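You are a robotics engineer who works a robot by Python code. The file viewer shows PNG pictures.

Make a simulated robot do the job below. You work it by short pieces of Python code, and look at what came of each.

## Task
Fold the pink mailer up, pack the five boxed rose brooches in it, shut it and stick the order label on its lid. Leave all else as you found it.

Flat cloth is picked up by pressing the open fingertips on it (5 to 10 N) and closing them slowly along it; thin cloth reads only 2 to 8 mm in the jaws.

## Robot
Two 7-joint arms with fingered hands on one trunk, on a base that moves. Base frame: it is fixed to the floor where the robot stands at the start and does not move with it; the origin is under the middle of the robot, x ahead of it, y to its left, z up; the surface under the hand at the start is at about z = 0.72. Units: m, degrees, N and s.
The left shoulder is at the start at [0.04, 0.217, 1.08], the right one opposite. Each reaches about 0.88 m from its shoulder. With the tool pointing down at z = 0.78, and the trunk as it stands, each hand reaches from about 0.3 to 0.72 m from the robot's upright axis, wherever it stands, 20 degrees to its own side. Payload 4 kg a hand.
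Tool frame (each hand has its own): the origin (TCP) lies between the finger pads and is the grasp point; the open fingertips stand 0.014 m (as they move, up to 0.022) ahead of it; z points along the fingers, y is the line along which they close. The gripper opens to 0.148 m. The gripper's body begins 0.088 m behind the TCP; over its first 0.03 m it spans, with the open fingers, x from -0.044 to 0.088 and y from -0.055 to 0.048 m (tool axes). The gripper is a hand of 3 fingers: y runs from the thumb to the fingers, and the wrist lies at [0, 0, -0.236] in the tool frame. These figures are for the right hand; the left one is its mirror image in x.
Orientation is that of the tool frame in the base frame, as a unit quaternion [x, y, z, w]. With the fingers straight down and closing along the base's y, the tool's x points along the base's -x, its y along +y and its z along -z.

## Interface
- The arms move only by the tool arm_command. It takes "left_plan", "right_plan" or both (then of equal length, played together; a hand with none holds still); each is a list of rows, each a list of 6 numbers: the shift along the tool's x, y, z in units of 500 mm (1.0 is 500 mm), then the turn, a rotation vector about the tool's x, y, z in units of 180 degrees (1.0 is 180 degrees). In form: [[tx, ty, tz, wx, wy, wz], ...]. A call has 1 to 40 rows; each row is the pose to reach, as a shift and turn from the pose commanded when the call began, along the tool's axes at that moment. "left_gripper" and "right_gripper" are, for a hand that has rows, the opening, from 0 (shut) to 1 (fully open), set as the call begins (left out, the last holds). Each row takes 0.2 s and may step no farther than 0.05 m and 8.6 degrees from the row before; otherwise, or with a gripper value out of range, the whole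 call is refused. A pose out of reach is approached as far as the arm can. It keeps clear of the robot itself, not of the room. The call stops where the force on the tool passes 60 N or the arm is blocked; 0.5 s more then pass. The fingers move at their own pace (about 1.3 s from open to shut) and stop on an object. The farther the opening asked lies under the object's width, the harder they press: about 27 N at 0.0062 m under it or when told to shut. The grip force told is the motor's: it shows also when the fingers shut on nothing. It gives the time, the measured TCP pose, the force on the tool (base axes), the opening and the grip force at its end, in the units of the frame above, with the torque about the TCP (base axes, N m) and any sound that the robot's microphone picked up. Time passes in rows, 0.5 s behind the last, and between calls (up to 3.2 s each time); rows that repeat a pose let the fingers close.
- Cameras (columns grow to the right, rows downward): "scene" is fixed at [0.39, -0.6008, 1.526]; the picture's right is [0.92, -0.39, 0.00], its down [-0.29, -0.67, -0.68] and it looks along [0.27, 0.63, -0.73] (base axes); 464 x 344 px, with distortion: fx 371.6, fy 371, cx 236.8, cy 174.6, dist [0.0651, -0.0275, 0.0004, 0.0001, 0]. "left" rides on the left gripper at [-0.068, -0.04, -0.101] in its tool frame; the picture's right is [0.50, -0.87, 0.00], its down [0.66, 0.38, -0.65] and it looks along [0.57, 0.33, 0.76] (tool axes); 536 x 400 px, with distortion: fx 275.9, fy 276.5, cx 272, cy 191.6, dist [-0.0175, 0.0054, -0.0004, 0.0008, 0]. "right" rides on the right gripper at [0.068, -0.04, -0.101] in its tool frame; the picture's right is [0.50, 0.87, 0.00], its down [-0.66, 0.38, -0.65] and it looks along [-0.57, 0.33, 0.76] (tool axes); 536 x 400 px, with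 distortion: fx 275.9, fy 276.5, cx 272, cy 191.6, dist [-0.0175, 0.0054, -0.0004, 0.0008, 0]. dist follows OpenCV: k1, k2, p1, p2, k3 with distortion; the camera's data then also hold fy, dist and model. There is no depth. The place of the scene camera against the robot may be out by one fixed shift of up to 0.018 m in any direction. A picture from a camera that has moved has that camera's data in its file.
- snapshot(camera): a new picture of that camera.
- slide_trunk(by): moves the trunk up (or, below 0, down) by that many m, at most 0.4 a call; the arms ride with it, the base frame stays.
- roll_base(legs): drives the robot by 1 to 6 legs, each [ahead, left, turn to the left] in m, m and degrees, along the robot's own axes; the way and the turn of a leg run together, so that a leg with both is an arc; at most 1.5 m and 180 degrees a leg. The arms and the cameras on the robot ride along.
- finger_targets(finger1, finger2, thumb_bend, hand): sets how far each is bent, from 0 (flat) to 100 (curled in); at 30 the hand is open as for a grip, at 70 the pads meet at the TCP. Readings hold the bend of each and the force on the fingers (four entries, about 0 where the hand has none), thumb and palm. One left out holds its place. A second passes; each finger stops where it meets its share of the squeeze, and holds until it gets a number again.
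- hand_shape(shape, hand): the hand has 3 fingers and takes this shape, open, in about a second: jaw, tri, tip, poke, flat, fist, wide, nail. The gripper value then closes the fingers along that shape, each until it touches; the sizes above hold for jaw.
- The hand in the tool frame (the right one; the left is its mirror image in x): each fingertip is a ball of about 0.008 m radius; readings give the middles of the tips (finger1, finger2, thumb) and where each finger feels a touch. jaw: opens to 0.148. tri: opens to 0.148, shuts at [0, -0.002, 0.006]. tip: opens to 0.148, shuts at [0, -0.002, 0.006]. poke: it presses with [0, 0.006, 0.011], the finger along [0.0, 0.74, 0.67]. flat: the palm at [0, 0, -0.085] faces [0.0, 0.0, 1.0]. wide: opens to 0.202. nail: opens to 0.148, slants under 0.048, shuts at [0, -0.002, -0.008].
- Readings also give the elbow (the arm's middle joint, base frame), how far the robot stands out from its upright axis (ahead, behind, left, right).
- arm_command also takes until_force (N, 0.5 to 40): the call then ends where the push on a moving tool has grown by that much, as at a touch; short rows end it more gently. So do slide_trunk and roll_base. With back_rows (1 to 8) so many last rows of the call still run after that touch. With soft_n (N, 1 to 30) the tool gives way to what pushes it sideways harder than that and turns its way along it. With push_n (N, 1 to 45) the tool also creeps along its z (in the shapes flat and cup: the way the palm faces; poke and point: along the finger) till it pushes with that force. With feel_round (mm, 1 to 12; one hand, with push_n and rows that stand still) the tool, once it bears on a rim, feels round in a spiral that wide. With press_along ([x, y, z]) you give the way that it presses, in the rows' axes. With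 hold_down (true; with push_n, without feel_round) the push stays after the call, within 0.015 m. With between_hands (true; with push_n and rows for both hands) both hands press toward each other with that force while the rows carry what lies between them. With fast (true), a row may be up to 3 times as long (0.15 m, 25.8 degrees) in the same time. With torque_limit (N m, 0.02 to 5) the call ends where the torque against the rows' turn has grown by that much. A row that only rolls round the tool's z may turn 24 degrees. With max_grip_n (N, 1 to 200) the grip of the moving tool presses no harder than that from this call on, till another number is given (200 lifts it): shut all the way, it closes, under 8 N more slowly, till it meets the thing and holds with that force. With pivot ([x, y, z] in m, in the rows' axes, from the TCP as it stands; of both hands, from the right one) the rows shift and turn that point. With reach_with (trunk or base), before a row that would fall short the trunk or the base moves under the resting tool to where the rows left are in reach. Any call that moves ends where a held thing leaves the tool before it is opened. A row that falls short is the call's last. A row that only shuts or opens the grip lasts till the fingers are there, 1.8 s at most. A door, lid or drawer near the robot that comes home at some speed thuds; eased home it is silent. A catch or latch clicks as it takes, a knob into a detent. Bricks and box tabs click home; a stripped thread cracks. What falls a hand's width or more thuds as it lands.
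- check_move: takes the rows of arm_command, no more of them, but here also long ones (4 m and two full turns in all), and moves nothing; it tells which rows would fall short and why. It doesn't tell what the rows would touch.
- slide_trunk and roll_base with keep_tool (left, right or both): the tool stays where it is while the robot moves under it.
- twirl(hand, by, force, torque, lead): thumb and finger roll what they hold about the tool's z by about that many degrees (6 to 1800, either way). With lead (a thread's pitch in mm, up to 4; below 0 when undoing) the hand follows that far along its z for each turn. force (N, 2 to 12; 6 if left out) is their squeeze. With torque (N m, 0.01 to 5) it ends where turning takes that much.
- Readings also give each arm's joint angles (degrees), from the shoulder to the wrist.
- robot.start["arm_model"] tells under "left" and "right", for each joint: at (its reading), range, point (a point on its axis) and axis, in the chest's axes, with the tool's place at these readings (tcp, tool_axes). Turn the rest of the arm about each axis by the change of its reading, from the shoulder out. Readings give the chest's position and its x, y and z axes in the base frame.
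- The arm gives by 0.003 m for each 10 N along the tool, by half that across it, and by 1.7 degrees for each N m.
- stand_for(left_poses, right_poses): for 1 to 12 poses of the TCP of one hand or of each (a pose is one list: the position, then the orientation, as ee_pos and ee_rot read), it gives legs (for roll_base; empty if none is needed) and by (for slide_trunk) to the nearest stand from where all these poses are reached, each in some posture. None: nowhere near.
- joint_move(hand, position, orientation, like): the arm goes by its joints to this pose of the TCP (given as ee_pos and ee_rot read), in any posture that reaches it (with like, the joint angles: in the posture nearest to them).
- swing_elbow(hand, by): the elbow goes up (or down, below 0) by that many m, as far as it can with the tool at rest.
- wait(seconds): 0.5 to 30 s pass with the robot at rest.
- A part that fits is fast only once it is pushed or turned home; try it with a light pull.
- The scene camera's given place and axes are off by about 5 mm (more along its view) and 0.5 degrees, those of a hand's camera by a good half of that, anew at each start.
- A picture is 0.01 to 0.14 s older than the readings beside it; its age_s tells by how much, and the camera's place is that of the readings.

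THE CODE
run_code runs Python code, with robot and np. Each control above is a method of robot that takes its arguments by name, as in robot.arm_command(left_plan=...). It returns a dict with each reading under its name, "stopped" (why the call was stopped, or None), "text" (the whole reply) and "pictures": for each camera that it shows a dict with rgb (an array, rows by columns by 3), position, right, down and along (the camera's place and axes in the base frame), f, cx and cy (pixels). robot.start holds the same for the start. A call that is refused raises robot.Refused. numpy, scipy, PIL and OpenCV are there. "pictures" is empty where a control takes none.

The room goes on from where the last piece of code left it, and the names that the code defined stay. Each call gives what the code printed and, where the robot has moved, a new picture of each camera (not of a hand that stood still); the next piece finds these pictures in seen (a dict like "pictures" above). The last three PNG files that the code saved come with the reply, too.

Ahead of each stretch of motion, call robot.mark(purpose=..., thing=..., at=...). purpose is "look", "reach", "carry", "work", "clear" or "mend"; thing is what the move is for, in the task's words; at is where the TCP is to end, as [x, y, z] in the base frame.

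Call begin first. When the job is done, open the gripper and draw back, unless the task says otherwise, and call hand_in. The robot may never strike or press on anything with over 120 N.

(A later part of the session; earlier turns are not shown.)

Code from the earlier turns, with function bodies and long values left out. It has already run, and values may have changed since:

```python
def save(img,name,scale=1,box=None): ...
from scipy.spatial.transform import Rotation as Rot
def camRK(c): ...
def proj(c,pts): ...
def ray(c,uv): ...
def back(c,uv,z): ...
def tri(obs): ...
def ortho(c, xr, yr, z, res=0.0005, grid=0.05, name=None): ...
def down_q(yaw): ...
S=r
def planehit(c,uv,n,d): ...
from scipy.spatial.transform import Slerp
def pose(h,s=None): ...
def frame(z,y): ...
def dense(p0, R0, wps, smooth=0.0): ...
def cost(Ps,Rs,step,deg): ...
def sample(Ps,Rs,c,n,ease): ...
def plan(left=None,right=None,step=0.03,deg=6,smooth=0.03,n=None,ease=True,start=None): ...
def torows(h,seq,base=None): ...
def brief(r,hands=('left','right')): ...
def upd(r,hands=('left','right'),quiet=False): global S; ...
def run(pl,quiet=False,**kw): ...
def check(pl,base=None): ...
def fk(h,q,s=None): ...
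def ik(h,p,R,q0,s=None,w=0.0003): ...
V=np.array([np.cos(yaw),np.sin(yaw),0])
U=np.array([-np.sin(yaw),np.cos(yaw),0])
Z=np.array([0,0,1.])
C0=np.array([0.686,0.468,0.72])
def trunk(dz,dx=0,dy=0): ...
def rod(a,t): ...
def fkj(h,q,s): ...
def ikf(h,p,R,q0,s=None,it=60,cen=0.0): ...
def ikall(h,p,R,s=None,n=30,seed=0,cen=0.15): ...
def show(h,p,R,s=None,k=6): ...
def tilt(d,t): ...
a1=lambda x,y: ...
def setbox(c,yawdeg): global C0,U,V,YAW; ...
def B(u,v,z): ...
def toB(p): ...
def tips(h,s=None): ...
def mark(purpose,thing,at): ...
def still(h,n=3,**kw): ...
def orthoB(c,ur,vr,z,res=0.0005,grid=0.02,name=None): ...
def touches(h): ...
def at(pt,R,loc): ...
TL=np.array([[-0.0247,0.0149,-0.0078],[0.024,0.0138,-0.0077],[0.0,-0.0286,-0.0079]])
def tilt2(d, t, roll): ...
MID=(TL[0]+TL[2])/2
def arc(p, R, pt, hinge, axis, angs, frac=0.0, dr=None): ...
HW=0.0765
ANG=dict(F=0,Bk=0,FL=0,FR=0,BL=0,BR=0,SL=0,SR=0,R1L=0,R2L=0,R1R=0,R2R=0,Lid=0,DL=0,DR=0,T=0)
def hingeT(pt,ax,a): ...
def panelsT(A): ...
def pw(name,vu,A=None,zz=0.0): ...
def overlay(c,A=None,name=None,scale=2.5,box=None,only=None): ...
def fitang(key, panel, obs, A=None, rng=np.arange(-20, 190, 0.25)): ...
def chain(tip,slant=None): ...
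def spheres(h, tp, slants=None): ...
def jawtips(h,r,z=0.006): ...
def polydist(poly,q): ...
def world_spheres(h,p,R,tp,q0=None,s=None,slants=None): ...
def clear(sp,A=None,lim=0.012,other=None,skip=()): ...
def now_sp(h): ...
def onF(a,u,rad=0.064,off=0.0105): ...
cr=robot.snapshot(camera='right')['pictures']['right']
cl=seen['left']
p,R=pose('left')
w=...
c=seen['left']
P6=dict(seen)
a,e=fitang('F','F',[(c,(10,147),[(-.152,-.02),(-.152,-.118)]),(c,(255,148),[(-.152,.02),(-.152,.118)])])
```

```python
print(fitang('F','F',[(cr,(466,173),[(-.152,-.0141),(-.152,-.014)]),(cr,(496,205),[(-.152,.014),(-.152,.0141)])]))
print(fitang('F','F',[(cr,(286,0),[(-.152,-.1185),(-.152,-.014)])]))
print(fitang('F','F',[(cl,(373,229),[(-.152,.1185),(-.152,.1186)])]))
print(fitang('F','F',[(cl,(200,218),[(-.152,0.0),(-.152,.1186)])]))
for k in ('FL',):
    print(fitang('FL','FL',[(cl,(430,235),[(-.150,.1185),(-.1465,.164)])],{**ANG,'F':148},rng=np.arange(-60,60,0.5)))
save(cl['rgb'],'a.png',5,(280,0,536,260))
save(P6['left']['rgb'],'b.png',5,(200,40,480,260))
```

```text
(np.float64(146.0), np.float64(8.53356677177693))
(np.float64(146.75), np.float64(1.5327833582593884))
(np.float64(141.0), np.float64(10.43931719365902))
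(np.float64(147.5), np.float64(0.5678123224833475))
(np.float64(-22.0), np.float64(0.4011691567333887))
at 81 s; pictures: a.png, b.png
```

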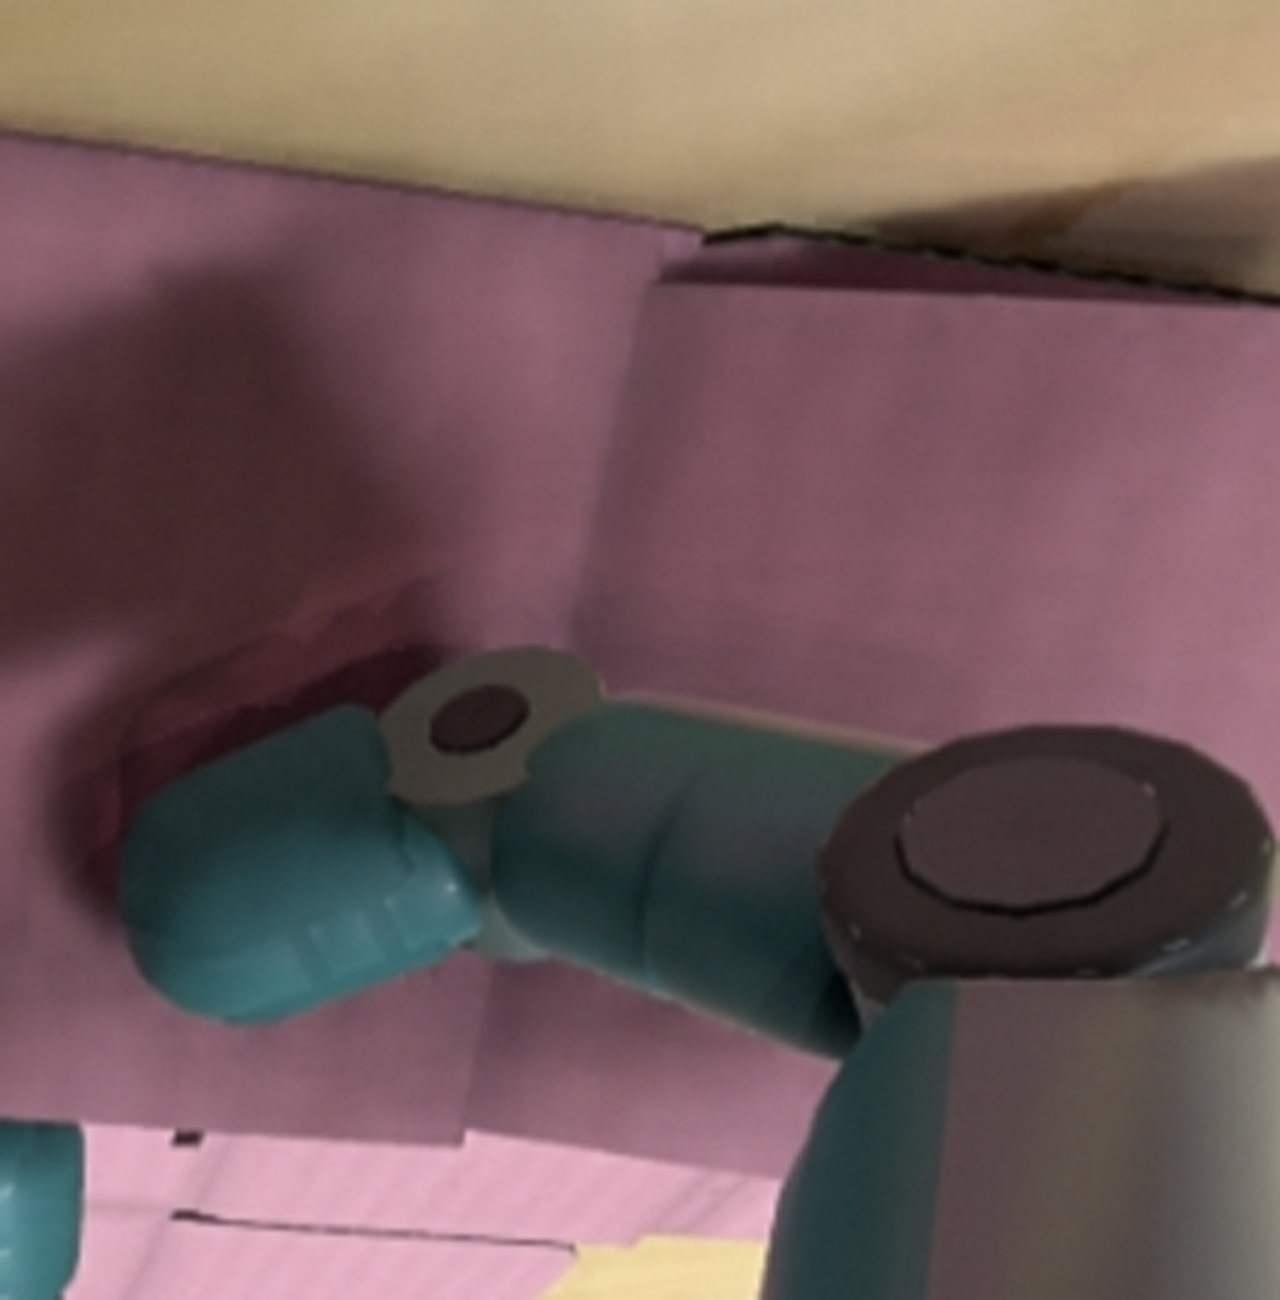

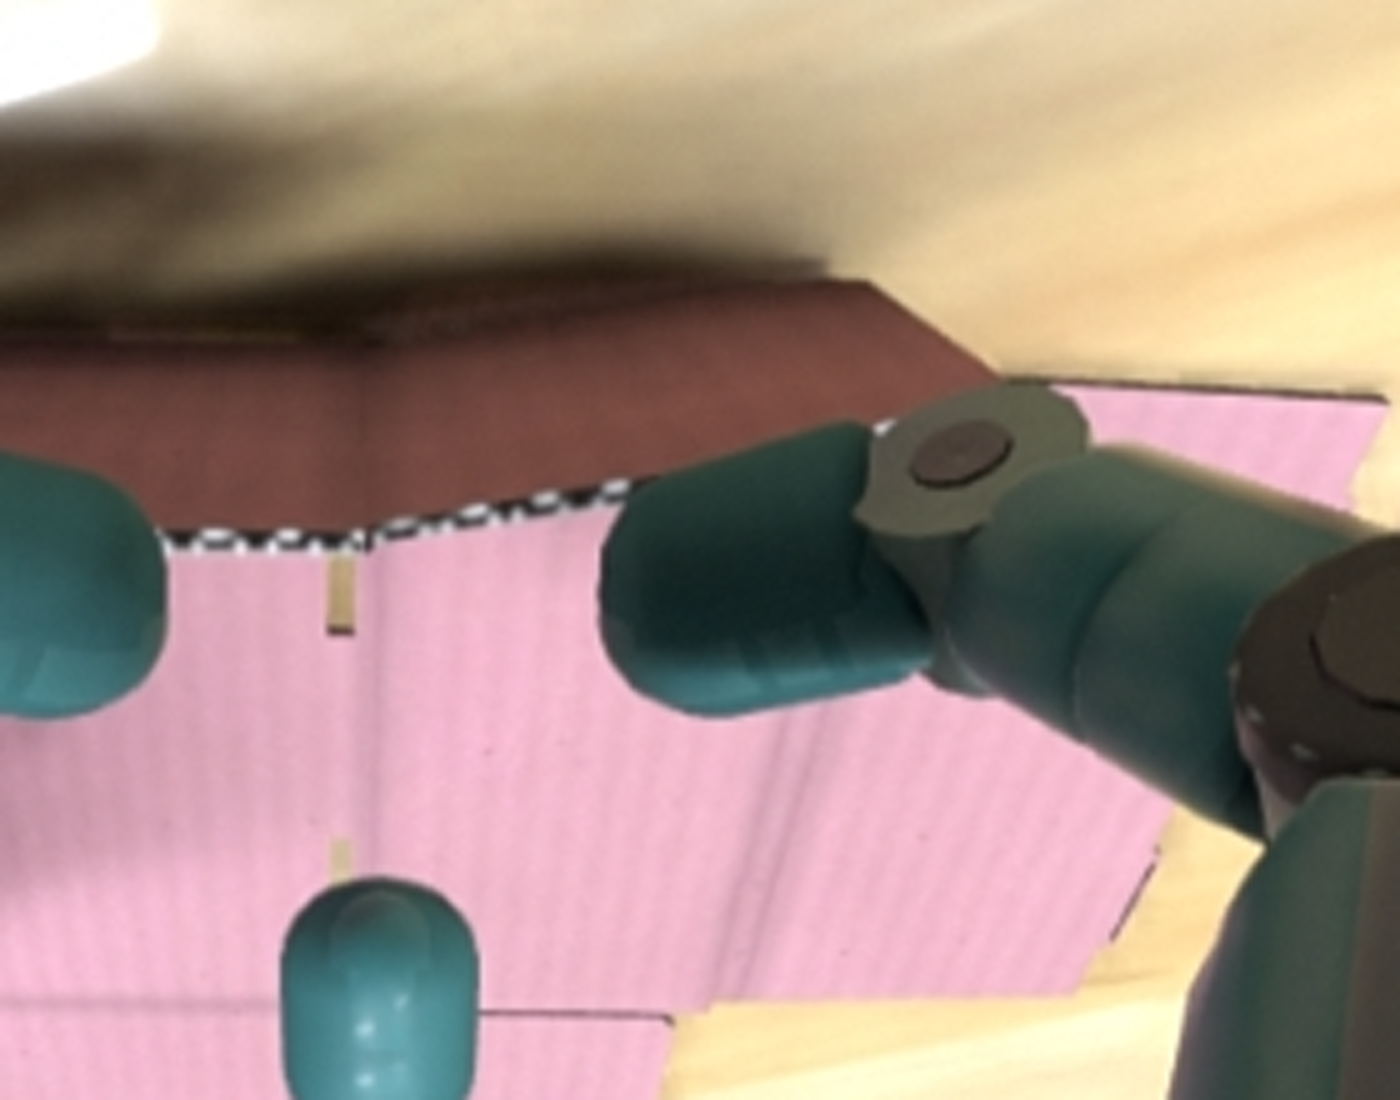

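```python
_pT=panelsT
def panelsT(A):
    T=_pT(A); a=A.get('pitch',0)
    if a:
        G=hingeT((0.371 if a>0 else -HW,0,0),(0,1,0),a)
        T={k:G@v for k,v in T.items()}
    return T
ANG.update(F=80,FL=-6,FR=-15)
old=(tuple(C0[:2]),YAW)
setbox((0.61,0.455),0)
def lidframe(A):
    o=pw('Lid',[(0.2,0)],A)[0]; er=pw('Lid',[(1.2,0)],A)[0]-o; n=pw('Lid',[(0.2,0)],A,-1)[0]-o; return er,n
def straddle(A,beta,gam,u=0.119,r=0.103,back=0.0):
    er,n=lidframe(A); b,g=np.radians([beta,gam])
    a=(U*np.cos(g)+er*np.sin(g))*np.cos(b)+n*np.sin(b)
    R=frame(-a,n); return at(pw('Lid',[(HW+r,u)],A,-0.0009)[0]+a*back,R,(0,0,0.006))
SHUTL=jawtips('left',[0.0175,0.0175,0.009]); SHUTL=jawtips('left',[0.012,0.012,0.012])
for dz in (0,-0.08,-0.15):
    s2=trunk(dz); print('trunk',dz)
    A={**ANG,'pitch':17}
    p,R=straddle(A,-15,0); show('left',p,R,s2,3)
    pf=pw('F',[(-HW-0.052,-0.04)],A)[0]; print(' R',pf); show('right',pf,tilt(V,0),s2,2)
    A={**ANG,'Bk':144}
    p,R=straddle(A,15,15); print(' L end'); show('left',p,R,s2,3)
for A,b,g in [({'pitch':17},-15,0),({'pitch':-20},-8,8),({'Bk':50},0,12),({'Bk':90},0,12),({'Bk':120},8,12),({'Bk':144},18,12)]:
    A={**ANG,**A}; p,R=straddle(A,b,g); print(toB(p),clear(world_spheres('left',p,R,SHUTL),A))
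setbox(*old)
```

```text
trunk 0
 R [0.5594 0.415  0.9044]
    [  99.   18. -120.  121. -117.   74.  -98.] [0.58 0.17 1.27] 23
    [  89.   22. -108.  121. -126.   89. -106.] [0.58 0.15 1.22] 23
 L end
    [ 22.  42. -50.  84. -74.  61. 105.] [0.36 0.92 0.97] 60
    [ 42.  47. -86.  84. -37.  45.  89.] [0.41 0.94 1.03] 60
    [  12.   30.  -24.   84. -101.   81.  106.] [0.33 0.87 0.92] 53
trunk -0.08
 R [0.5594 0.415  0.9044]
    [ 109.   20. -115.  124. -106.   77. -103.] [0.57 0.16 1.25] 20
    [  98.   23. -102.  124. -117.   94. -109.] [0.57 0.14 1.19] 20
 L end
    [  13.   34.  -20.   99. -103.   83.  121.] [0.33 0.89 0.86] 45
    [ 29.  50. -55.  99. -71.  54. 119.] [0.37 0.96 0.94] 45
    [ 52.  54. -90.  99. -36.  38. 101.] [0.42 0.97 1.01] 45
trunk -0.15
    [  60.    5.   38.   20.   91. -137.  141.] [0.56 0.74 0.92] 18
    [  67.   19.  -91.   20.  -47.  106. -129.] [0.56 0.78 0.94] 18
    [  64.   18.  -68.   20.  -71.  109. -126.] [0.56 0.78 0.94] 18
 R [0.5594 0.415  0.9044]
    [ 117.   21. -110.  122.  -96.   82. -110.] [0.54 0.15 1.23] 22
    [ 106.   24.  -97.  122. -108.   98. -113.] [0.56 0.14 1.17] 22
 L end
    [ 14.  28.  -8. 108. 125. -98.   9.] [0.34 0.86 0.77] 36
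    [ 17.  40. -22. 108. 126. -79.  -2.] [0.34 0.92 0.81] 36
    [  16.   37.  -18.  108. -103.   84.  133.] [0.34 0.9  0.8 ] 36
[0.1248 0.1881 0.0566] f1-mid:DL=-5 f1-prox:DL=-5 f1-tip:DL=-5 f2-prox:BL=-4 f2-tip:DL=-4 f2-mid:BL=-2 f2-mid:DL=-0 f1-tip:Lid=2 f2-tip:Lid=2 th-tip:DL=2 th-tip:Lid=3 f2-tip:BL=4 f2-tip:Bk=8
[0.1249 0.1649 0.0878] f1-tip:DL=-3 f2-tip:DL=-3 f1-mid:DL=-2 f1-tip:Lid=0 f2-mid:DL=0 f1-prox:DL=1 f2-tip:Lid=2 th-tip:DL=2 th-tip:Lid=4 f2-mid:BL=5 f2-prox:BL=5 f2-tip:BL=9 f2-tip:Bk=9
[0.1249 0.1442 0.0793] f1-tip:DL=-3 f2-tip:DL=-3 f1-tip:Lid=-1 f1-mid:DL=1 f2-mid:DL=2 f2-tip:Lid=2 th-tip:DL=3 th-tip:Lid=5 f2-tip:Bk=9 f1-prox:DL=9 f2-mid:BL=10 f2-tip:BL=11 th-mid:DL=11
[0.1249 0.0774 0.1042] f1-tip:DL=-3 f2-tip:DL=-3 f1-tip:Lid=-1 f1-mid:DL=1 f2-mid:DL=2 f2-tip:Lid=2 th-tip:DL=3 th-tip:Lid=5 f2-tip:Bk=9 f1-prox:DL=9 f2-mid:BL=10 f2-tip:BL=11 th-mid:DL=11
[0.1248 0.0259 0.0911] f2-tip:DL=-3 f1-tip:DL=-3 f1-tip:Lid=-2 f2-tip:Lid=2 th-tip:DL=2 f1-mid:DL=4 f2-mid:DL=4 th-tip:Lid=6 th-mid:DL=8 f2-tip:Bk=9 f2-tip:BL=11
[ 0.1246 -0.0062  0.0635] f2-tip:DL=-4 f1-tip:DL=-4 f1-tip:Lid=-2 f2-tip:Lid=1 th-tip:DL=2 th-mid:DL=4 th-tip:Lid=7 f1-mid:DL=7 f2-mid:DL=7 f2-tip:Bk=8 f2-tip:BL=10
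at 81 s; pictures: none, as the robot has not moved
```

```python
print(C0,YAW)
pR,RR=pose('right')
Rf=tilt(V,8)
pf=pw('F',[(-HW-0.052,-0.042)],ANG,-0.0009)[0]
hov=at(pf-Rf.apply([0,0,0.06]),Rf,(0,-0.007,0.006))
wr=[(pR+0.04*Z-0.01*V,None),(pR+0.095*Z-0.07*V,tilt(U*0.5+V*0.86,3)),hov]
old=(tuple(C0[:2]),YAW); setbox((0.605,0.445),0)
pre=straddle({**ANG,'pitch':17},-13,-12,back=0.13); print(pre[0])
setbox(*old)
pL,RL=pose('left')
mid=(np.array([0.68,0.74,0.90]),Slerp([0,1],Rot.concatenate([RL,pre[1]]))(0.5))
print(np.degrees((RL.inv()*pre[1]).magnitude()))
pl=plan(left=[(pL+0.02*Z+0.02*U,None),mid],right=wr,step=0.025,deg=6,smooth=0.02); print(len(pl['left'])); check(pl)
for (p,R),(p2,R2) in zip(pl['right'],pl['left']):
    a=world_spheres('left',p2,R2,TL)
    print(clear(world_spheres('right',p,R,jawtips('right',0.04)),other=a),'|',clear(a))
```

```text
[0.7045 0.4615 0.722 ] -18.4
[0.7752 0.6936 0.8144]
169.3377257883308
18
every row is in reach
left fingertips at the last pose, as now bent (base frame): [[0.658, 0.753, 0.883], [0.671, 0.719, 0.916], [0.698, 0.761, 0.914]]
right fingertips at the last pose, as now bent (base frame): [[0.625, 0.468, 0.825], [0.611, 0.423, 0.825], [0.58, 0.457, 0.82]]
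 | 
 | 
 | 
 | 
 | 
 | 
 | 
 | 
 | 
 | 
 | 
 | 
 | 
 | 
 | 
 | 
 | 
 |
at 81 s; pictures: scene
```

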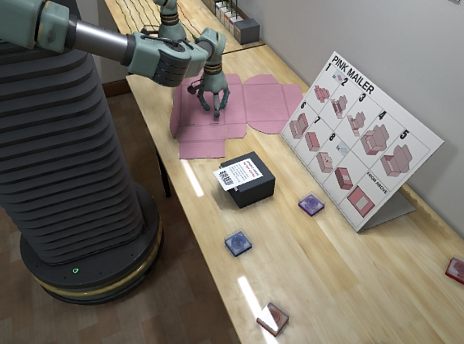

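```python
def follow(h,seq,q=None,s=None,every=1,cen=0.1):
    q=np.array(S[h+'_joint angles']) if q is None else q; s=s or S
    for i,(p,R) in enumerate(seq):
        q,e=ikf(h,p,R,q,s,it=14,cen=cen)
        if i%every==0 or i==len(seq)-1 or e>0.003: print(i,p.round(3),q.round(0),round(e,4),fkj(h,q,s)[2][3].round(2))
    return q
s2=trunk(-0.1)
old=(tuple(C0[:2]),YAW); setbox((0.605,0.445),0)
keys=[({'pitch':17},-13,-12),({'pitch':-20},-6,-10),({'Bk':50},0,0),({'Bk':90},0,10),({'Bk':120},8,12),({'Bk':144},18,12)]
ws=[mid,pre]+[straddle({**ANG,**A},b,g) for A,b,g in keys]
setbox(*old)
seq=plan(left=ws,step=0.04,deg=8,smooth=0.0,ease=False)['left']
q=follow('left',seq,s=s2,every=3)
```

```text
0 [0.662 0.617 0.826] [  79.   35.  -88.  110.  109. -106.   24.] 0.0 [0.54 0.88 1.07]
3 [0.668 0.655 0.849] [  77.   46.  -84.  123.   94. -101.    5.] 0.0 [0.5  0.93 1.07]
6 [0.673 0.692 0.872] [ 69.  59. -77. 131.  79. -86. -25.] 0.0 [0.43 0.99 1.06]
9 [0.679 0.73  0.894] [ 61.  72. -70. 129.  71. -57. -65.] 0.0 [0.36 1.03 1.07]
12 [0.7   0.73  0.882] [  56.   74.  -73.  119.   80.  -28. -115.] 0.0 [0.34 1.04 1.07]
15 [0.726 0.717 0.858] [  24.   56.  -28.  101.  117.  -50. -172.] 0.0051 [0.34 0.99 0.95]
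16 [0.735 0.713 0.85 ] [  20.   38.   -4.   94.  117.  -80. -172.] 0.0088 [0.36 0.91 0.87]
17 [0.744 0.709 0.843] [  24.   22.   13.   86.  118. -110. -172.] 0.0109 [0.4  0.83 0.84]
18 [0.753 0.705 0.835] [  32.   11.   28.   77.  120. -136. -172.] 0.0091 [0.44 0.78 0.84]
19 [0.762 0.7   0.827] [  40.    6.   39.   67.  123. -157. -172.] 0.0052 [0.48 0.75 0.87]
20 [0.77  0.696 0.819] [  46.    6.   45.   54.  124. -164. -172.] 0.0388 [0.51 0.75 0.9 ]
21 [0.778 0.676 0.809] [  52.    4.   55.   45.  113. -164. -172.] 0.0872 [0.53 0.74 0.92]
22 [0.783 0.639 0.799] [  54.   -2.   66.   47.   96. -164. -172.] 0.1097 [0.54 0.71 0.93]
23 [0.788 0.601 0.788] [  50.   -5.   56.   50.   90. -152. -172.] 0.1431 [0.52 0.68 0.91]
24 [0.791 0.57  0.78 ] [  47.   -6.   47.   50.   89. -139. -172.] 0.1747 [0.51 0.68 0.9 ]
25 [0.786 0.57  0.786] [  46.   -8.   52.   53.   92. -144. -172.] 0.1928 [0.51 0.66 0.89]
26 [0.782 0.57  0.792] [  48.  -11.   61.   56.   92. -153. -172.] 0.208 [0.51 0.65 0.9 ]
27 [0.777 0.57  0.798] [  54.  -12.   78.   54.   93. -164. -172.] 0.2241 [0.53 0.64 0.92]
28 [0.772 0.57  0.804] [  57.   -8.   84.   45.   98. -164. -172.] 0.2653 [0.54 0.67 0.93]
29 [0.767 0.57  0.809] [  57.   -5.   87.   38.   99. -164. -172.] 0.3026 [0.54 0.69 0.93]
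30 [0.762 0.57  0.806] [  57.   -4.   87.   35.   95. -164. -172.] 0.3367 [0.54 0.7  0.93]
31 [0.758 0.57  0.804] [  57.   -2.   85.   31.   94. -164. -172.] 0.3705 [0.54 0.71 0.93]
32 [0.753 0.57  0.802] [  57.   -1.   84.   28.   93. -164. -172.] 0.4045 [0.54 0.71 0.93]
33 [0.748 0.57  0.801] [  57.    0.   82.   24.   92. -164. -172.] 0.4383 [0.54 0.72 0.93]
34 [0.735 0.57  0.805] [  58.    3.   84.   17.   95. -164. -172.] 0.4692 [0.54 0.74 0.94]
35 [0.723 0.57  0.81 ] [  57.    6.   96.   12.  164. -164. -148.] 0.5964 [0.53 0.76 0.93]
36 [0.71  0.57  0.815] [  53.    5.  130.   19.  164. -164.  -50.] 0.8536 [0.51 0.74 0.9 ]
39 [0.671 0.57  0.823] [  24.    9.    8.   83.  134. -129.   56.] 0.0 [0.4  0.75 0.81]
42 [0.63  0.57  0.813] [  17.   17.   -1.   93.  132. -115.   28.] 0.0 [0.36 0.8  0.81]
45 [0.599 0.57  0.785] [  13.   22.   -6.  100.  126. -108.    4.] 0.0 [0.33 0.83 0.81]
at 81 s; pictures: none, as the robot has not moved
```

```python
def rollz(pr,a): 
    p,R=pr; t=p+R.apply([0,0,0.006]); R2=R*Rot.from_euler('z',a,degrees=True); return (t-R2.apply([0,0,0.006]),R2)
old=(tuple(C0[:2]),YAW)
def ikbest(h,p,R,s,q0):
    q,e=ikf(h,p,R,q0,s,it=40,cen=0.15); return q,e
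for (cx,yaw,dz,dx,dy) in [(0.605,0,-0.1,0,0),(0.605,10,-0.1,0,0),(0.605,0,-0.08,0.04,0.08),(0.605,0,0,0.04,0.08)]:
    setbox((cx,0.445),yaw); s2=trunk(dz,dx,dy); print('==',cx,yaw,dz,dx,dy)
    q=np.array([13,22,-6,100,126,-108,4.])
    ws=[straddle({**ANG,**A},b,g) for A,b,g in keys[::-1]]
    for w,k in zip(ws,keys[::-1]):
        q,e=ikbest('left',*w,s2,q); print(k,q.round(0),round(e,4))
    for A in ({'pitch':17},{'pitch':0},{'pitch':-20}):
        pf=pw('F',[(-HW-0.052,-0.06)],{**ANG,**A})[0]; q,e=ikbest('right',pf,tilt(V,8-A['pitch']*0.7),s2,np.array([66,13,-89,75,98,-96,103.])); print('  R',pf.round(2),q.round(0),round(e,4))
setbox(*old)
```

```text
== 0.605 0 -0.1 0 0
({'Bk': 144}, 18, 12) [ 14.  29. -15. 100. 126. -95.  -2.] 0.0
({'Bk': 120}, 8, 12) [ 19.  29. -17.  93. 134. -93.  15.] 0.0
({'Bk': 90}, 0, 10) [ 26.  24. -15.  80. 137. -99.  43.] 0.0
({'Bk': 50}, 0, 0) [  39.   11.    2.   41.  138. -123.   73.] 0.0
({'pitch': -20}, -6, -10) [  32.   11.    2.   59.  129. -103.  104.] 0.0
({'pitch': 17}, -13, -12) [ 41.  15. -13.  48. 125. -99. 137.] 0.0
  R [0.55 0.38 0.9 ] [ 102.   28. -102.  124.  127.  -94.  121.] 0.0
  R [0.52 0.38 0.77] [  76.   27. -104.  135.   93. -106.  144.] 0.0
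  R [0.5  0.38 0.77] [  69.   23. -109.  144.   85. -129.  168.] 0.0034
== 0.605 10 -0.1 0 0
({'Bk': 144}, 18, 12) [  4.  27.  -9. 112. 114. -87.   2.] 0.0
({'Bk': 120}, 8, 12) [  9.  30. -12. 106. 123. -81.  18.] 0.0
({'Bk': 90}, 0, 10) [ 15.  28. -11.  95. 129. -84.  43.] 0.0
({'Bk': 50}, 0, 0) [  25.   16.   -1.   65.  137. -103.   73.] 0.0
({'pitch': -20}, -6, -10) [ 20.  16.  -0.  77. 125. -86. 104.] 0.0
({'pitch': 17}, -13, -12) [ 30.  26. -21.  70. 125. -77. 140.] 0.0
  R [0.57 0.38 0.9 ] [ 100.   29. -101.  122.  128.  -97.  110.] 0.0
  R [0.53 0.37 0.77] [  74.   32. -100.  134.   93. -106.  128.] 0.0
  R [0.51 0.37 0.77] [  62.   33.  -99.  144.   78. -125.  143.] 0.0089
== 0.605 0 -0.08 0.04 0.08
({'Bk': 144}, 18, 12) [  9.  22. -20. 107. 112. -89.   0.] 0.0
({'Bk': 120}, 8, 12) [ 14.  24. -23. 101. 120. -83.  16.] 0.0
({'Bk': 90}, 0, 10) [ 21.  21. -23.  90. 127. -84.  40.] 0.0
({'Bk': 50}, 0, 0) [  29.    8.   -9.   58.  134. -104.   69.] 0.0
({'pitch': -20}, -6, -10) [ 24.   9. -10.  71. 124. -86. 100.] 0.0
({'pitch': 17}, -13, -12) [ 34.  16. -27.  64. 122. -80. 137.] 0.0
  R [0.55 0.38 0.9 ] [  98.   43. -103.  136.  122.  -97.  121.] 0.0
  R [0.52 0.38 0.77] [  64.   44.  -99.  144.   86. -113.  139.] 0.0059
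  R [0.5  0.38 0.77] [  43.   43.  -92.  144.   74. -140.  152.] 0.0686
== 0.605 0 0 0.04 0.08
({'Bk': 144}, 18, 12) [  6.  16. -17.  93. 111. -91. -15.] 0.0
({'Bk': 120}, 8, 12) [ 11.  18. -20.  87. 121. -88.   3.] 0.0
({'Bk': 90}, 0, 10) [ 18.  14. -18.  75. 126. -92.  28.] 0.0
({'Bk': 50}, 0, 0) [  39.    2.    9.   20.  121. -116.   48.] 0.0
({'pitch': -20}, -6, -10) [  27.    1.    5.   49.  119. -100.   86.] 0.0
({'pitch': 17}, -13, -12) [ 34.   4.  -5.  40. 111. -93. 122.] 0.0
  R [0.55 0.38 0.9 ] [  81.   43. -100.  134.  109. -100.  122.] 0.0
  R [0.52 0.38 0.77] [  44.   44.  -90.  134.   72. -110.  125.] 0.0
  R [0.5  0.38 0.77] [  22.   44.  -80.  140.   48. -119.  124.] 0.0
at 81 s; pictures: none, as the robot has not moved
```

```python
mark("reach","pink mailer's front wall",hov[0])
upd(robot.slide_trunk(by=-0.1,keep_tool='both'))
NEW=((0.63,0.445),10.0)
old=(tuple(C0[:2]),YAW); setbox(*NEW)
pre=straddle({**ANG,'pitch':17},-13,-10,back=0.17); qpre,e=ikbest('left',*pre,S,np.array([30,26,-21,70,125,-77,140.])); print(pre[0],qpre.round(0),e)
setbox(*old)
def jway(h,q1,n=6,q0=None):
    q0=np.array(S[h+'_joint angles']) if q0 is None else q0; out=[]
    for t in np.arange(1,n+1)/n:
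        a,b,_,_=fkj(h,q0+(q1-q0)*t,S); out.append((a,Rot.from_matrix(b)))
    return out
jw=jway('left',qpre); pL,RL=pose('left')
wl=[(pL+(pre[0]-pL)*t+Z*0.05*np.sin(np.pi*t),R) for t,(a,R) in zip(np.arange(1,7)/6,jw)]; wl[-1]=pre
print([a.round(2) for a,R in jw])
pR,RR=pose('right')
wr=[(pR+0.04*Z-0.01*V,None),(pR+0.095*Z-0.07*V,tilt(U*0.5+V*0.86,3)),hov]
pl=plan(left=wl,right=wr,step=0.025,deg=6.2,smooth=0.02); print(len(pl['left'])); check(pl)
q=follow('left',pl['left'],every=4)
for (p,R),(p2,R2) in zip(pl['right'],pl['left']):
    a=world_spheres('left',p2,R2,TL)
    t=clear(world_spheres('right',p,R,jawtips('right',0.04)),other=a)+clear(a)
    if t: print(t)
```

```text
t 83.0 stopped: None {}
  left pos [0.6603, 0.6037, 0.8191] F [0.4, -0.4, 0.3] M [0.0, 0.04, 0.01] w 0.042 gf 0.0 ff [0.0, 0.1, 0.0, 0.0, 0.1, 0.1] q [78.8, 32.2, -88.3, 105.5, 114.0, -107.6, 29.3]
  right pos [0.733, 0.4032, 0.7381] F [1.1, -2.3, 19.1] M [-0.04, 0.29, 0.08] w 0.0369 gf 0.0 ff [11.8, 0.2, 0.1, 0.0, 6.8, 0.0] q [71.8, 17.5, -88.6, 77.4, 103.6, -98.3, 11.8]
   | right_touch: [[0.0232, 0.0116, 0.0149], -, [0.0012, -0.0282, 0.0144]]
[0.7481 0.7582 0.8237] [  33.   38.  -12.   58.  144. -103.  142.] 9.478076507826677e-12
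[array([0.67, 0.59, 0.83]), array([0.69, 0.59, 0.83]), array([0.71, 0.6 , 0.84]), array([0.73, 0.64, 0.84]), array([0.74, 0.69, 0.84]), array([0.75, 0.76, 0.82])]
33
left hand would fall short: row 29, 30, 31, 32, 33 (row 29: the arm is stretched; short by 0.006 m and 312.0 degrees; another posture of the arm reaches the last pose; with reach_with the robot looks for a place from which the rows are in reach)
left fingertips at the last pose, as now bent (base frame): [[0.763, 0.778, 0.804], [0.719, 0.761, 0.818], [0.757, 0.762, 0.852]]
right fingertips at the last pose, as now bent (base frame): [[0.625, 0.468, 0.825], [0.612, 0.424, 0.825], [0.581, 0.458, 0.819]]
0 [0.662 0.607 0.822] [  79.   33.  -88.  104.  115. -106.   29.] 0.0 [0.55 0.86 1.07]
4 [0.67  0.621 0.836] [  81.   37.  -88.  100.  120. -100.   35.] 0.0 [0.54 0.89 1.08]
8 [0.68  0.638 0.851] [ 80.  41. -85.  95. 127. -97.  44.] 0.0 [0.52 0.91 1.08]
12 [0.692 0.66  0.865] [ 77.  45. -79.  88. 136. -95.  57.] 0.0 [0.5  0.93 1.07]
16 [0.706 0.685 0.87 ] [ 69.  48. -70.  79. 145. -96.  75.] 0.0 [0.48 0.95 1.05]
20 [0.72  0.709 0.864] [ 57.  48. -55.  71. 150. -98.  95.] 0.0 [0.46 0.95 1.01]
24 [0.732 0.729 0.85 ] [  46.   46.  -37.   65.  150. -101.  114.] 0.0 [0.44 0.94 0.96]
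28 [0.741 0.745 0.836] [  38.   41.  -24.   60.  148. -102.  129.] 0.0 [0.43 0.92 0.93]
32 [0.748 0.758 0.824] [  34.   39.  -15.   58.  146. -101.  140.] 0.0 [0.42 0.91 0.91]
th-tip:base=10 f1-tip:base=10 f2-tip:base=10 f2-tip:Bk=10 th-tip:table=11 f1-tip:table=12 f2-tip:table=12
at 83 s; pictures: scene
```

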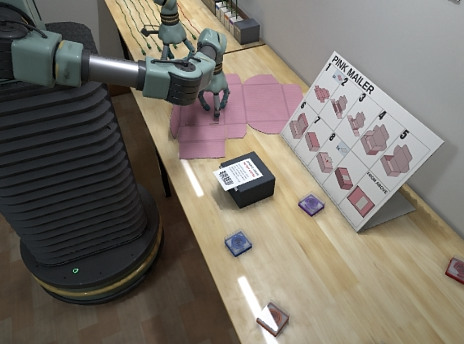

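```python
mark("reach","pink mailer's lid corner",pre[0])
upd(robot.joint_move(hand='left',position=pre[0].tolist(),orientation=pre[1].as_quat().tolist(),like=qpre.tolist()))
mark("reach","pink mailer's front wall",hov[0])
pR,RR=pose('right')
wr=[(pR+0.04*Z-0.01*V,None),(pR+0.095*Z-0.07*V,tilt(U*0.5+V*0.86,3)),hov]
run(plan(right=wr,step=0.025,deg=6.2,smooth=0.02),right_gripper=0.4)
print(S['right_fingertips'],toB(tips('right')))
c=S['pictures']['right']; overlay(c,name='a.png')
```

```text
t 86.2 stopped: None {}
  left pos [0.7472, 0.7594, 0.824] F [-1.0, 0.3, 0.3] M [-0.01, 0.04, 0.0] w 0.042 gf 0.0 ff [0.1, 0.0, 0.1, 0.1, 0.0, 0.1] q [32.3, 39.6, -14.1, 61.5, 145.5, -99.3, 141.7]
  right pos [0.7329, 0.4037, 0.7381] F [-0.4, -2.2, 20.1] M [-0.03, 0.29, 0.12] w 0.0372 gf 0.2 ff [12.7, 0.0, 0.0, 0.0, 6.8, 0.0] q [72.0, 17.6, -88.5, 77.6, 104.0, -98.6, 11.8]
   | right_touch: [[0.0231, 0.0122, 0.0145], -, [0.0012, -0.0293, 0.0153]]
t 90.3 stopped: None {}
  right pos [0.6042, 0.4513, 0.8272] F [-0.8, -0.4, 0.2] M [-0.05, -0.03, 0.0] w 0.0586 gf 0.1 ff [0.0, 0.0, 0.1, 0.0, 0.0, 0.0] q [94.3, 14.3, -108.3, 115.8, 106.2, -92.0, 149.0]
   | right joints allow a turn about the tool's z of: [30.0, -350.0]
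[[0.033, 0.0187, 0.0049], [-0.0334, 0.0195, 0.0061], [-0.0006, -0.0381, 0.0057]] [[-0.0084 -0.0726  0.1029]
 [-0.0748 -0.0719  0.1021]
 [-0.0418 -0.1288  0.0941]]
Traceback (most recent call last):
  File "code52", line 9, in <module>
    c=S['pictures']['right']; overlay(c,name='a.png')
      ~~~~~~~~~~~~~^^^^^^^^^
KeyError: 'right'
at 90 s; pictures: scene, right, left
```

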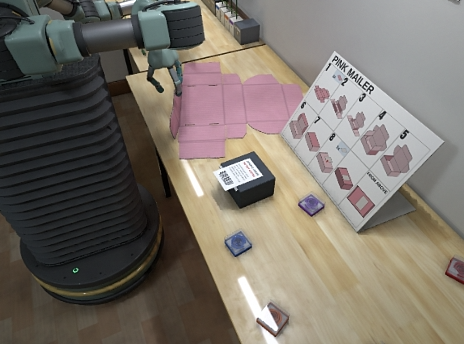

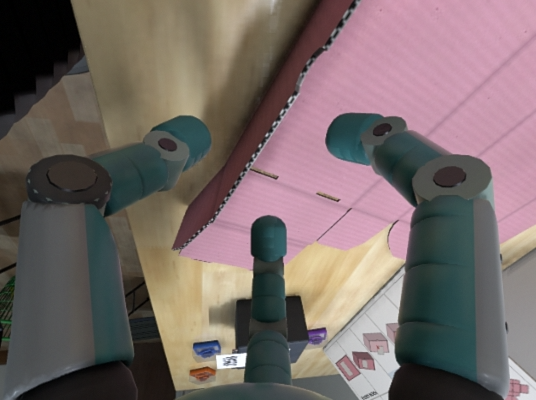

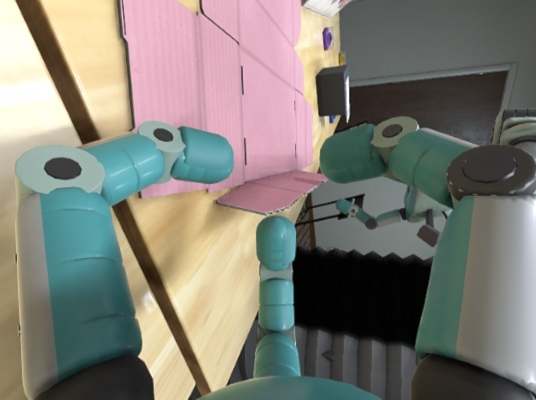

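```python
def snap(cam): return robot.snapshot(camera=cam)['pictures'][cam]
P7=dict(seen)
overlay(seen['right'],name='a.png'); overlay(seen['left'],name='b.png')
c=seen['right']
print(fitang('F','F',[(c,(280,121),[(-.152,-.02),(-.152,-.118)]),(c,(345,15),[(-.152,.02),(-.152,.118)])]))
```

```text
(np.float64(79.75), np.float64(1.480993541612647))
at 90 s; pictures: a.png, b.png
```

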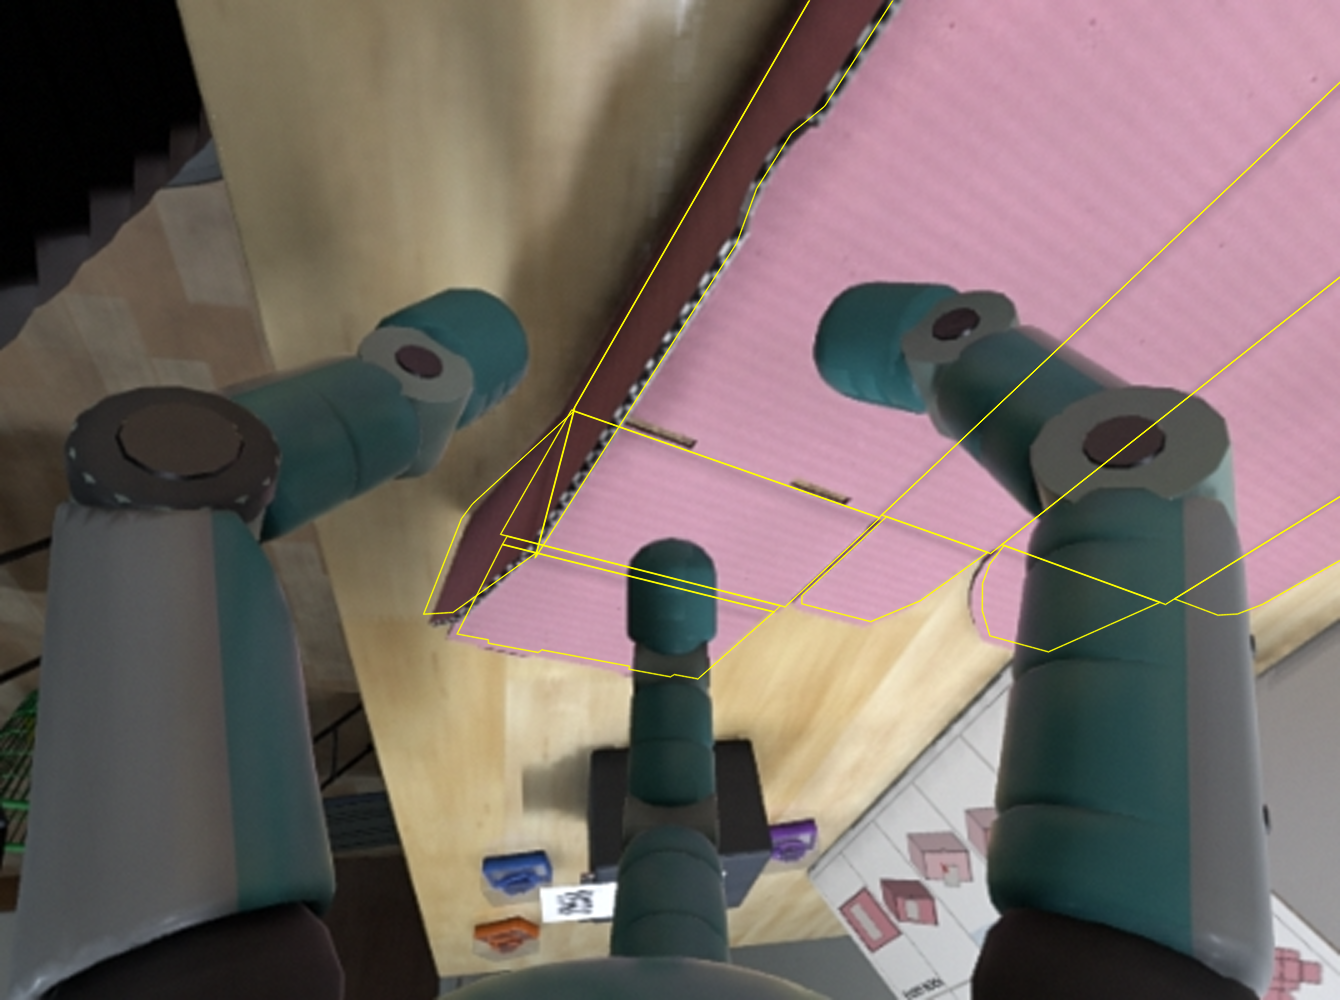

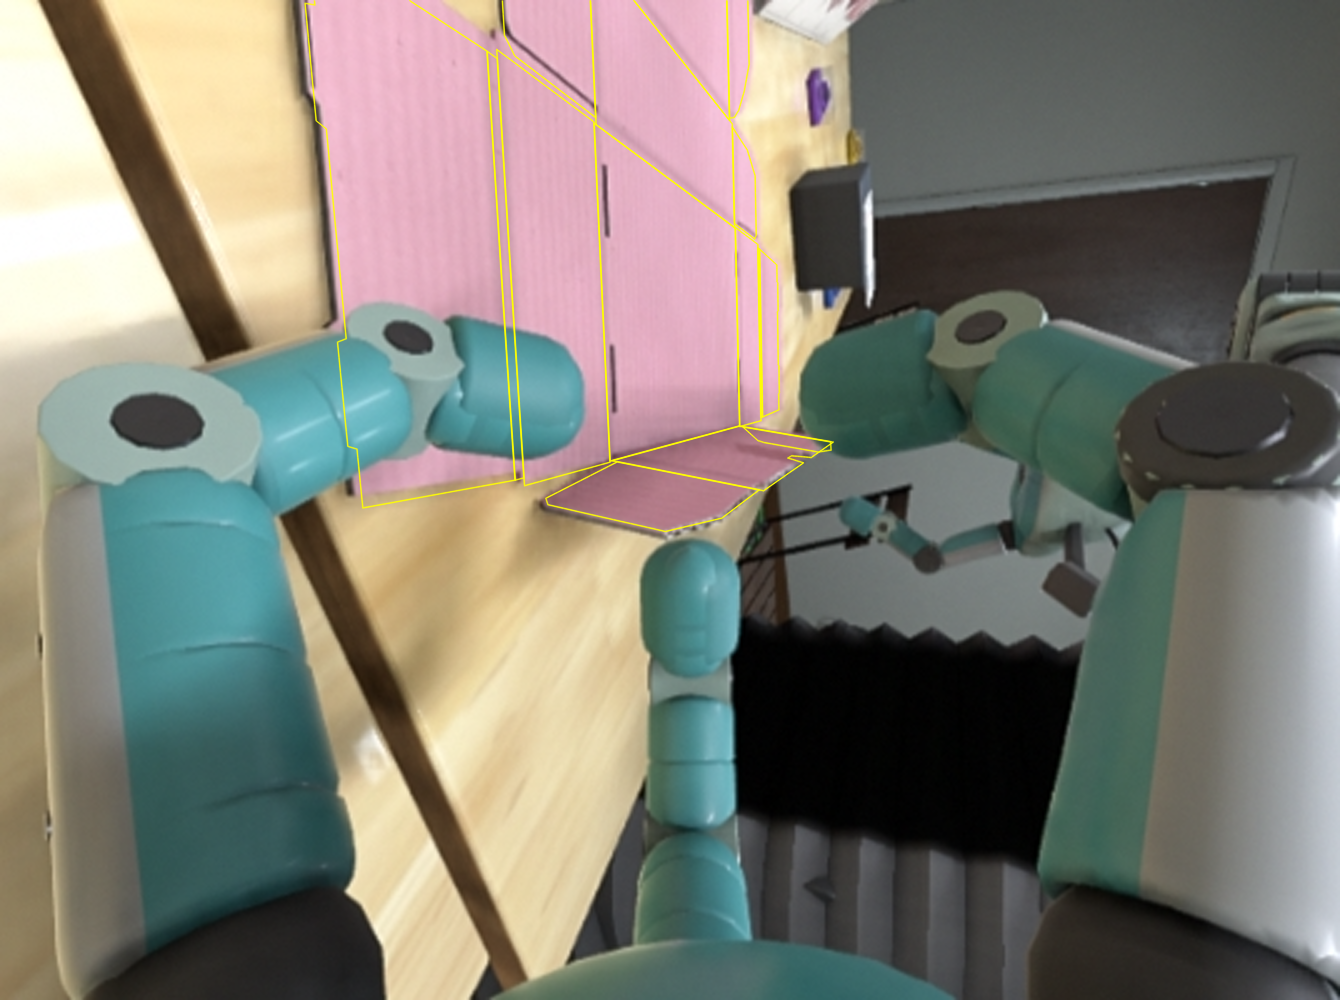

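```python
upd(robot.hand_shape(shape='jaw',hand='left'),quiet=True)
g=at(pf,Rf,(0,-0.005,0.006))
mark("reach","pink mailer's front wall",g[0])
pl=plan(right=[g],step=0.015); pl['left']=[pose('left')]*len(pl['right'])
run(pl,right_gripper=0.22,left_gripper=0.3)
still('right',3,right_gripper=0.0,max_grip_n=20)
print(S['right_fingertips'],toB(tips('right')),touches('right'),S['left_fingertips'])
```

```text
t 94.1 stopped: None {}
  right pos [0.5077, 0.3838, 0.7764] F [-0.9, -0.8, -0.1] M [-0.01, -0.01, -0.02] w 0.0313 gf 0.0 ff [0.0, 0.1, 0.2, 0.1, 0.1, 0.0] q [87.8, 21.3, -117.2, 137.6, 90.0, -94.9, 168.5]
  left pos [0.7471, 0.7591, 0.8212] F [1.1, 0.5, -0.1] M [0.02, -0.01, -0.01] w 0.0446 gf 0.1 ff [0.0, 0.0, 0.0, 0.1, 0.1, 0.0] q [32.1, 39.7, -14.1, 61.9, 145.5, -99.2, 141.6]
   | left joints allow a turn about the tool's z of: [350.0, -40.0]
   | right joints allow a turn about the tool's z of: [0.0, -340.0]
t 95.9 stopped: None {}
  right pos [0.5078, 0.3839, 0.7764] F [0.0, 0.5, 0.1] M [0.03, 0.02, -0.01] w 0.0 gf 20.0 ff [0.1, 0.1, 0.1, 0.1, 0.1, 0.0] q [87.8, 21.3, -117.2, 137.6, 90.0, -94.9, 168.5]
   | left_mean force: [-0.16, 0.04, 0.1]
   | right_mean force: [-0.09, -0.1, -0.19]
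   | right joints allow a turn about the tool's z of: [0.0, -340.0]
[[0.0049, 0.0042, 0.0057], [-0.0056, 0.0037, 0.0064], [-0.0004, -0.0047, 0.0063]] [[-0.1308 -0.1572  0.0494]
 [-0.1413 -0.1576  0.0486]
 [-0.1361 -0.1659  0.0475]] [] [[-0.0266, 0.0146, 0.0063], [0.0261, 0.0143, 0.0055], [0.0002, -0.0303, 0.0056]]
at 96 s; pictures: scene, right
```

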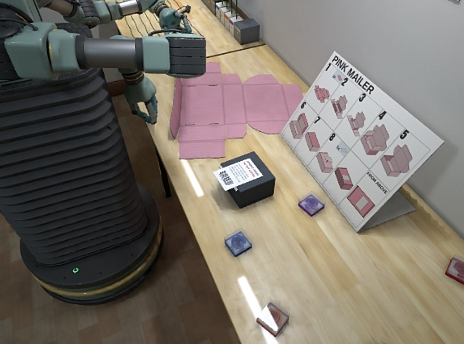

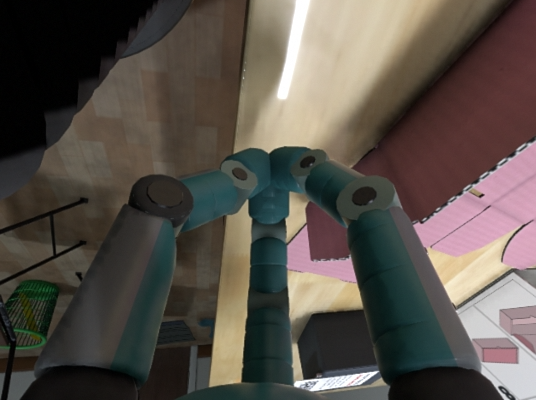

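```python
overlay(seen['right'],name='a.png'); overlay(snap('left'),name='b.png'); overlay(seen['scene'],name='c.png',scale=6,box=(130,40,320,180))
```

```text
at 96 s; pictures: a.png, b.png, c.png
```

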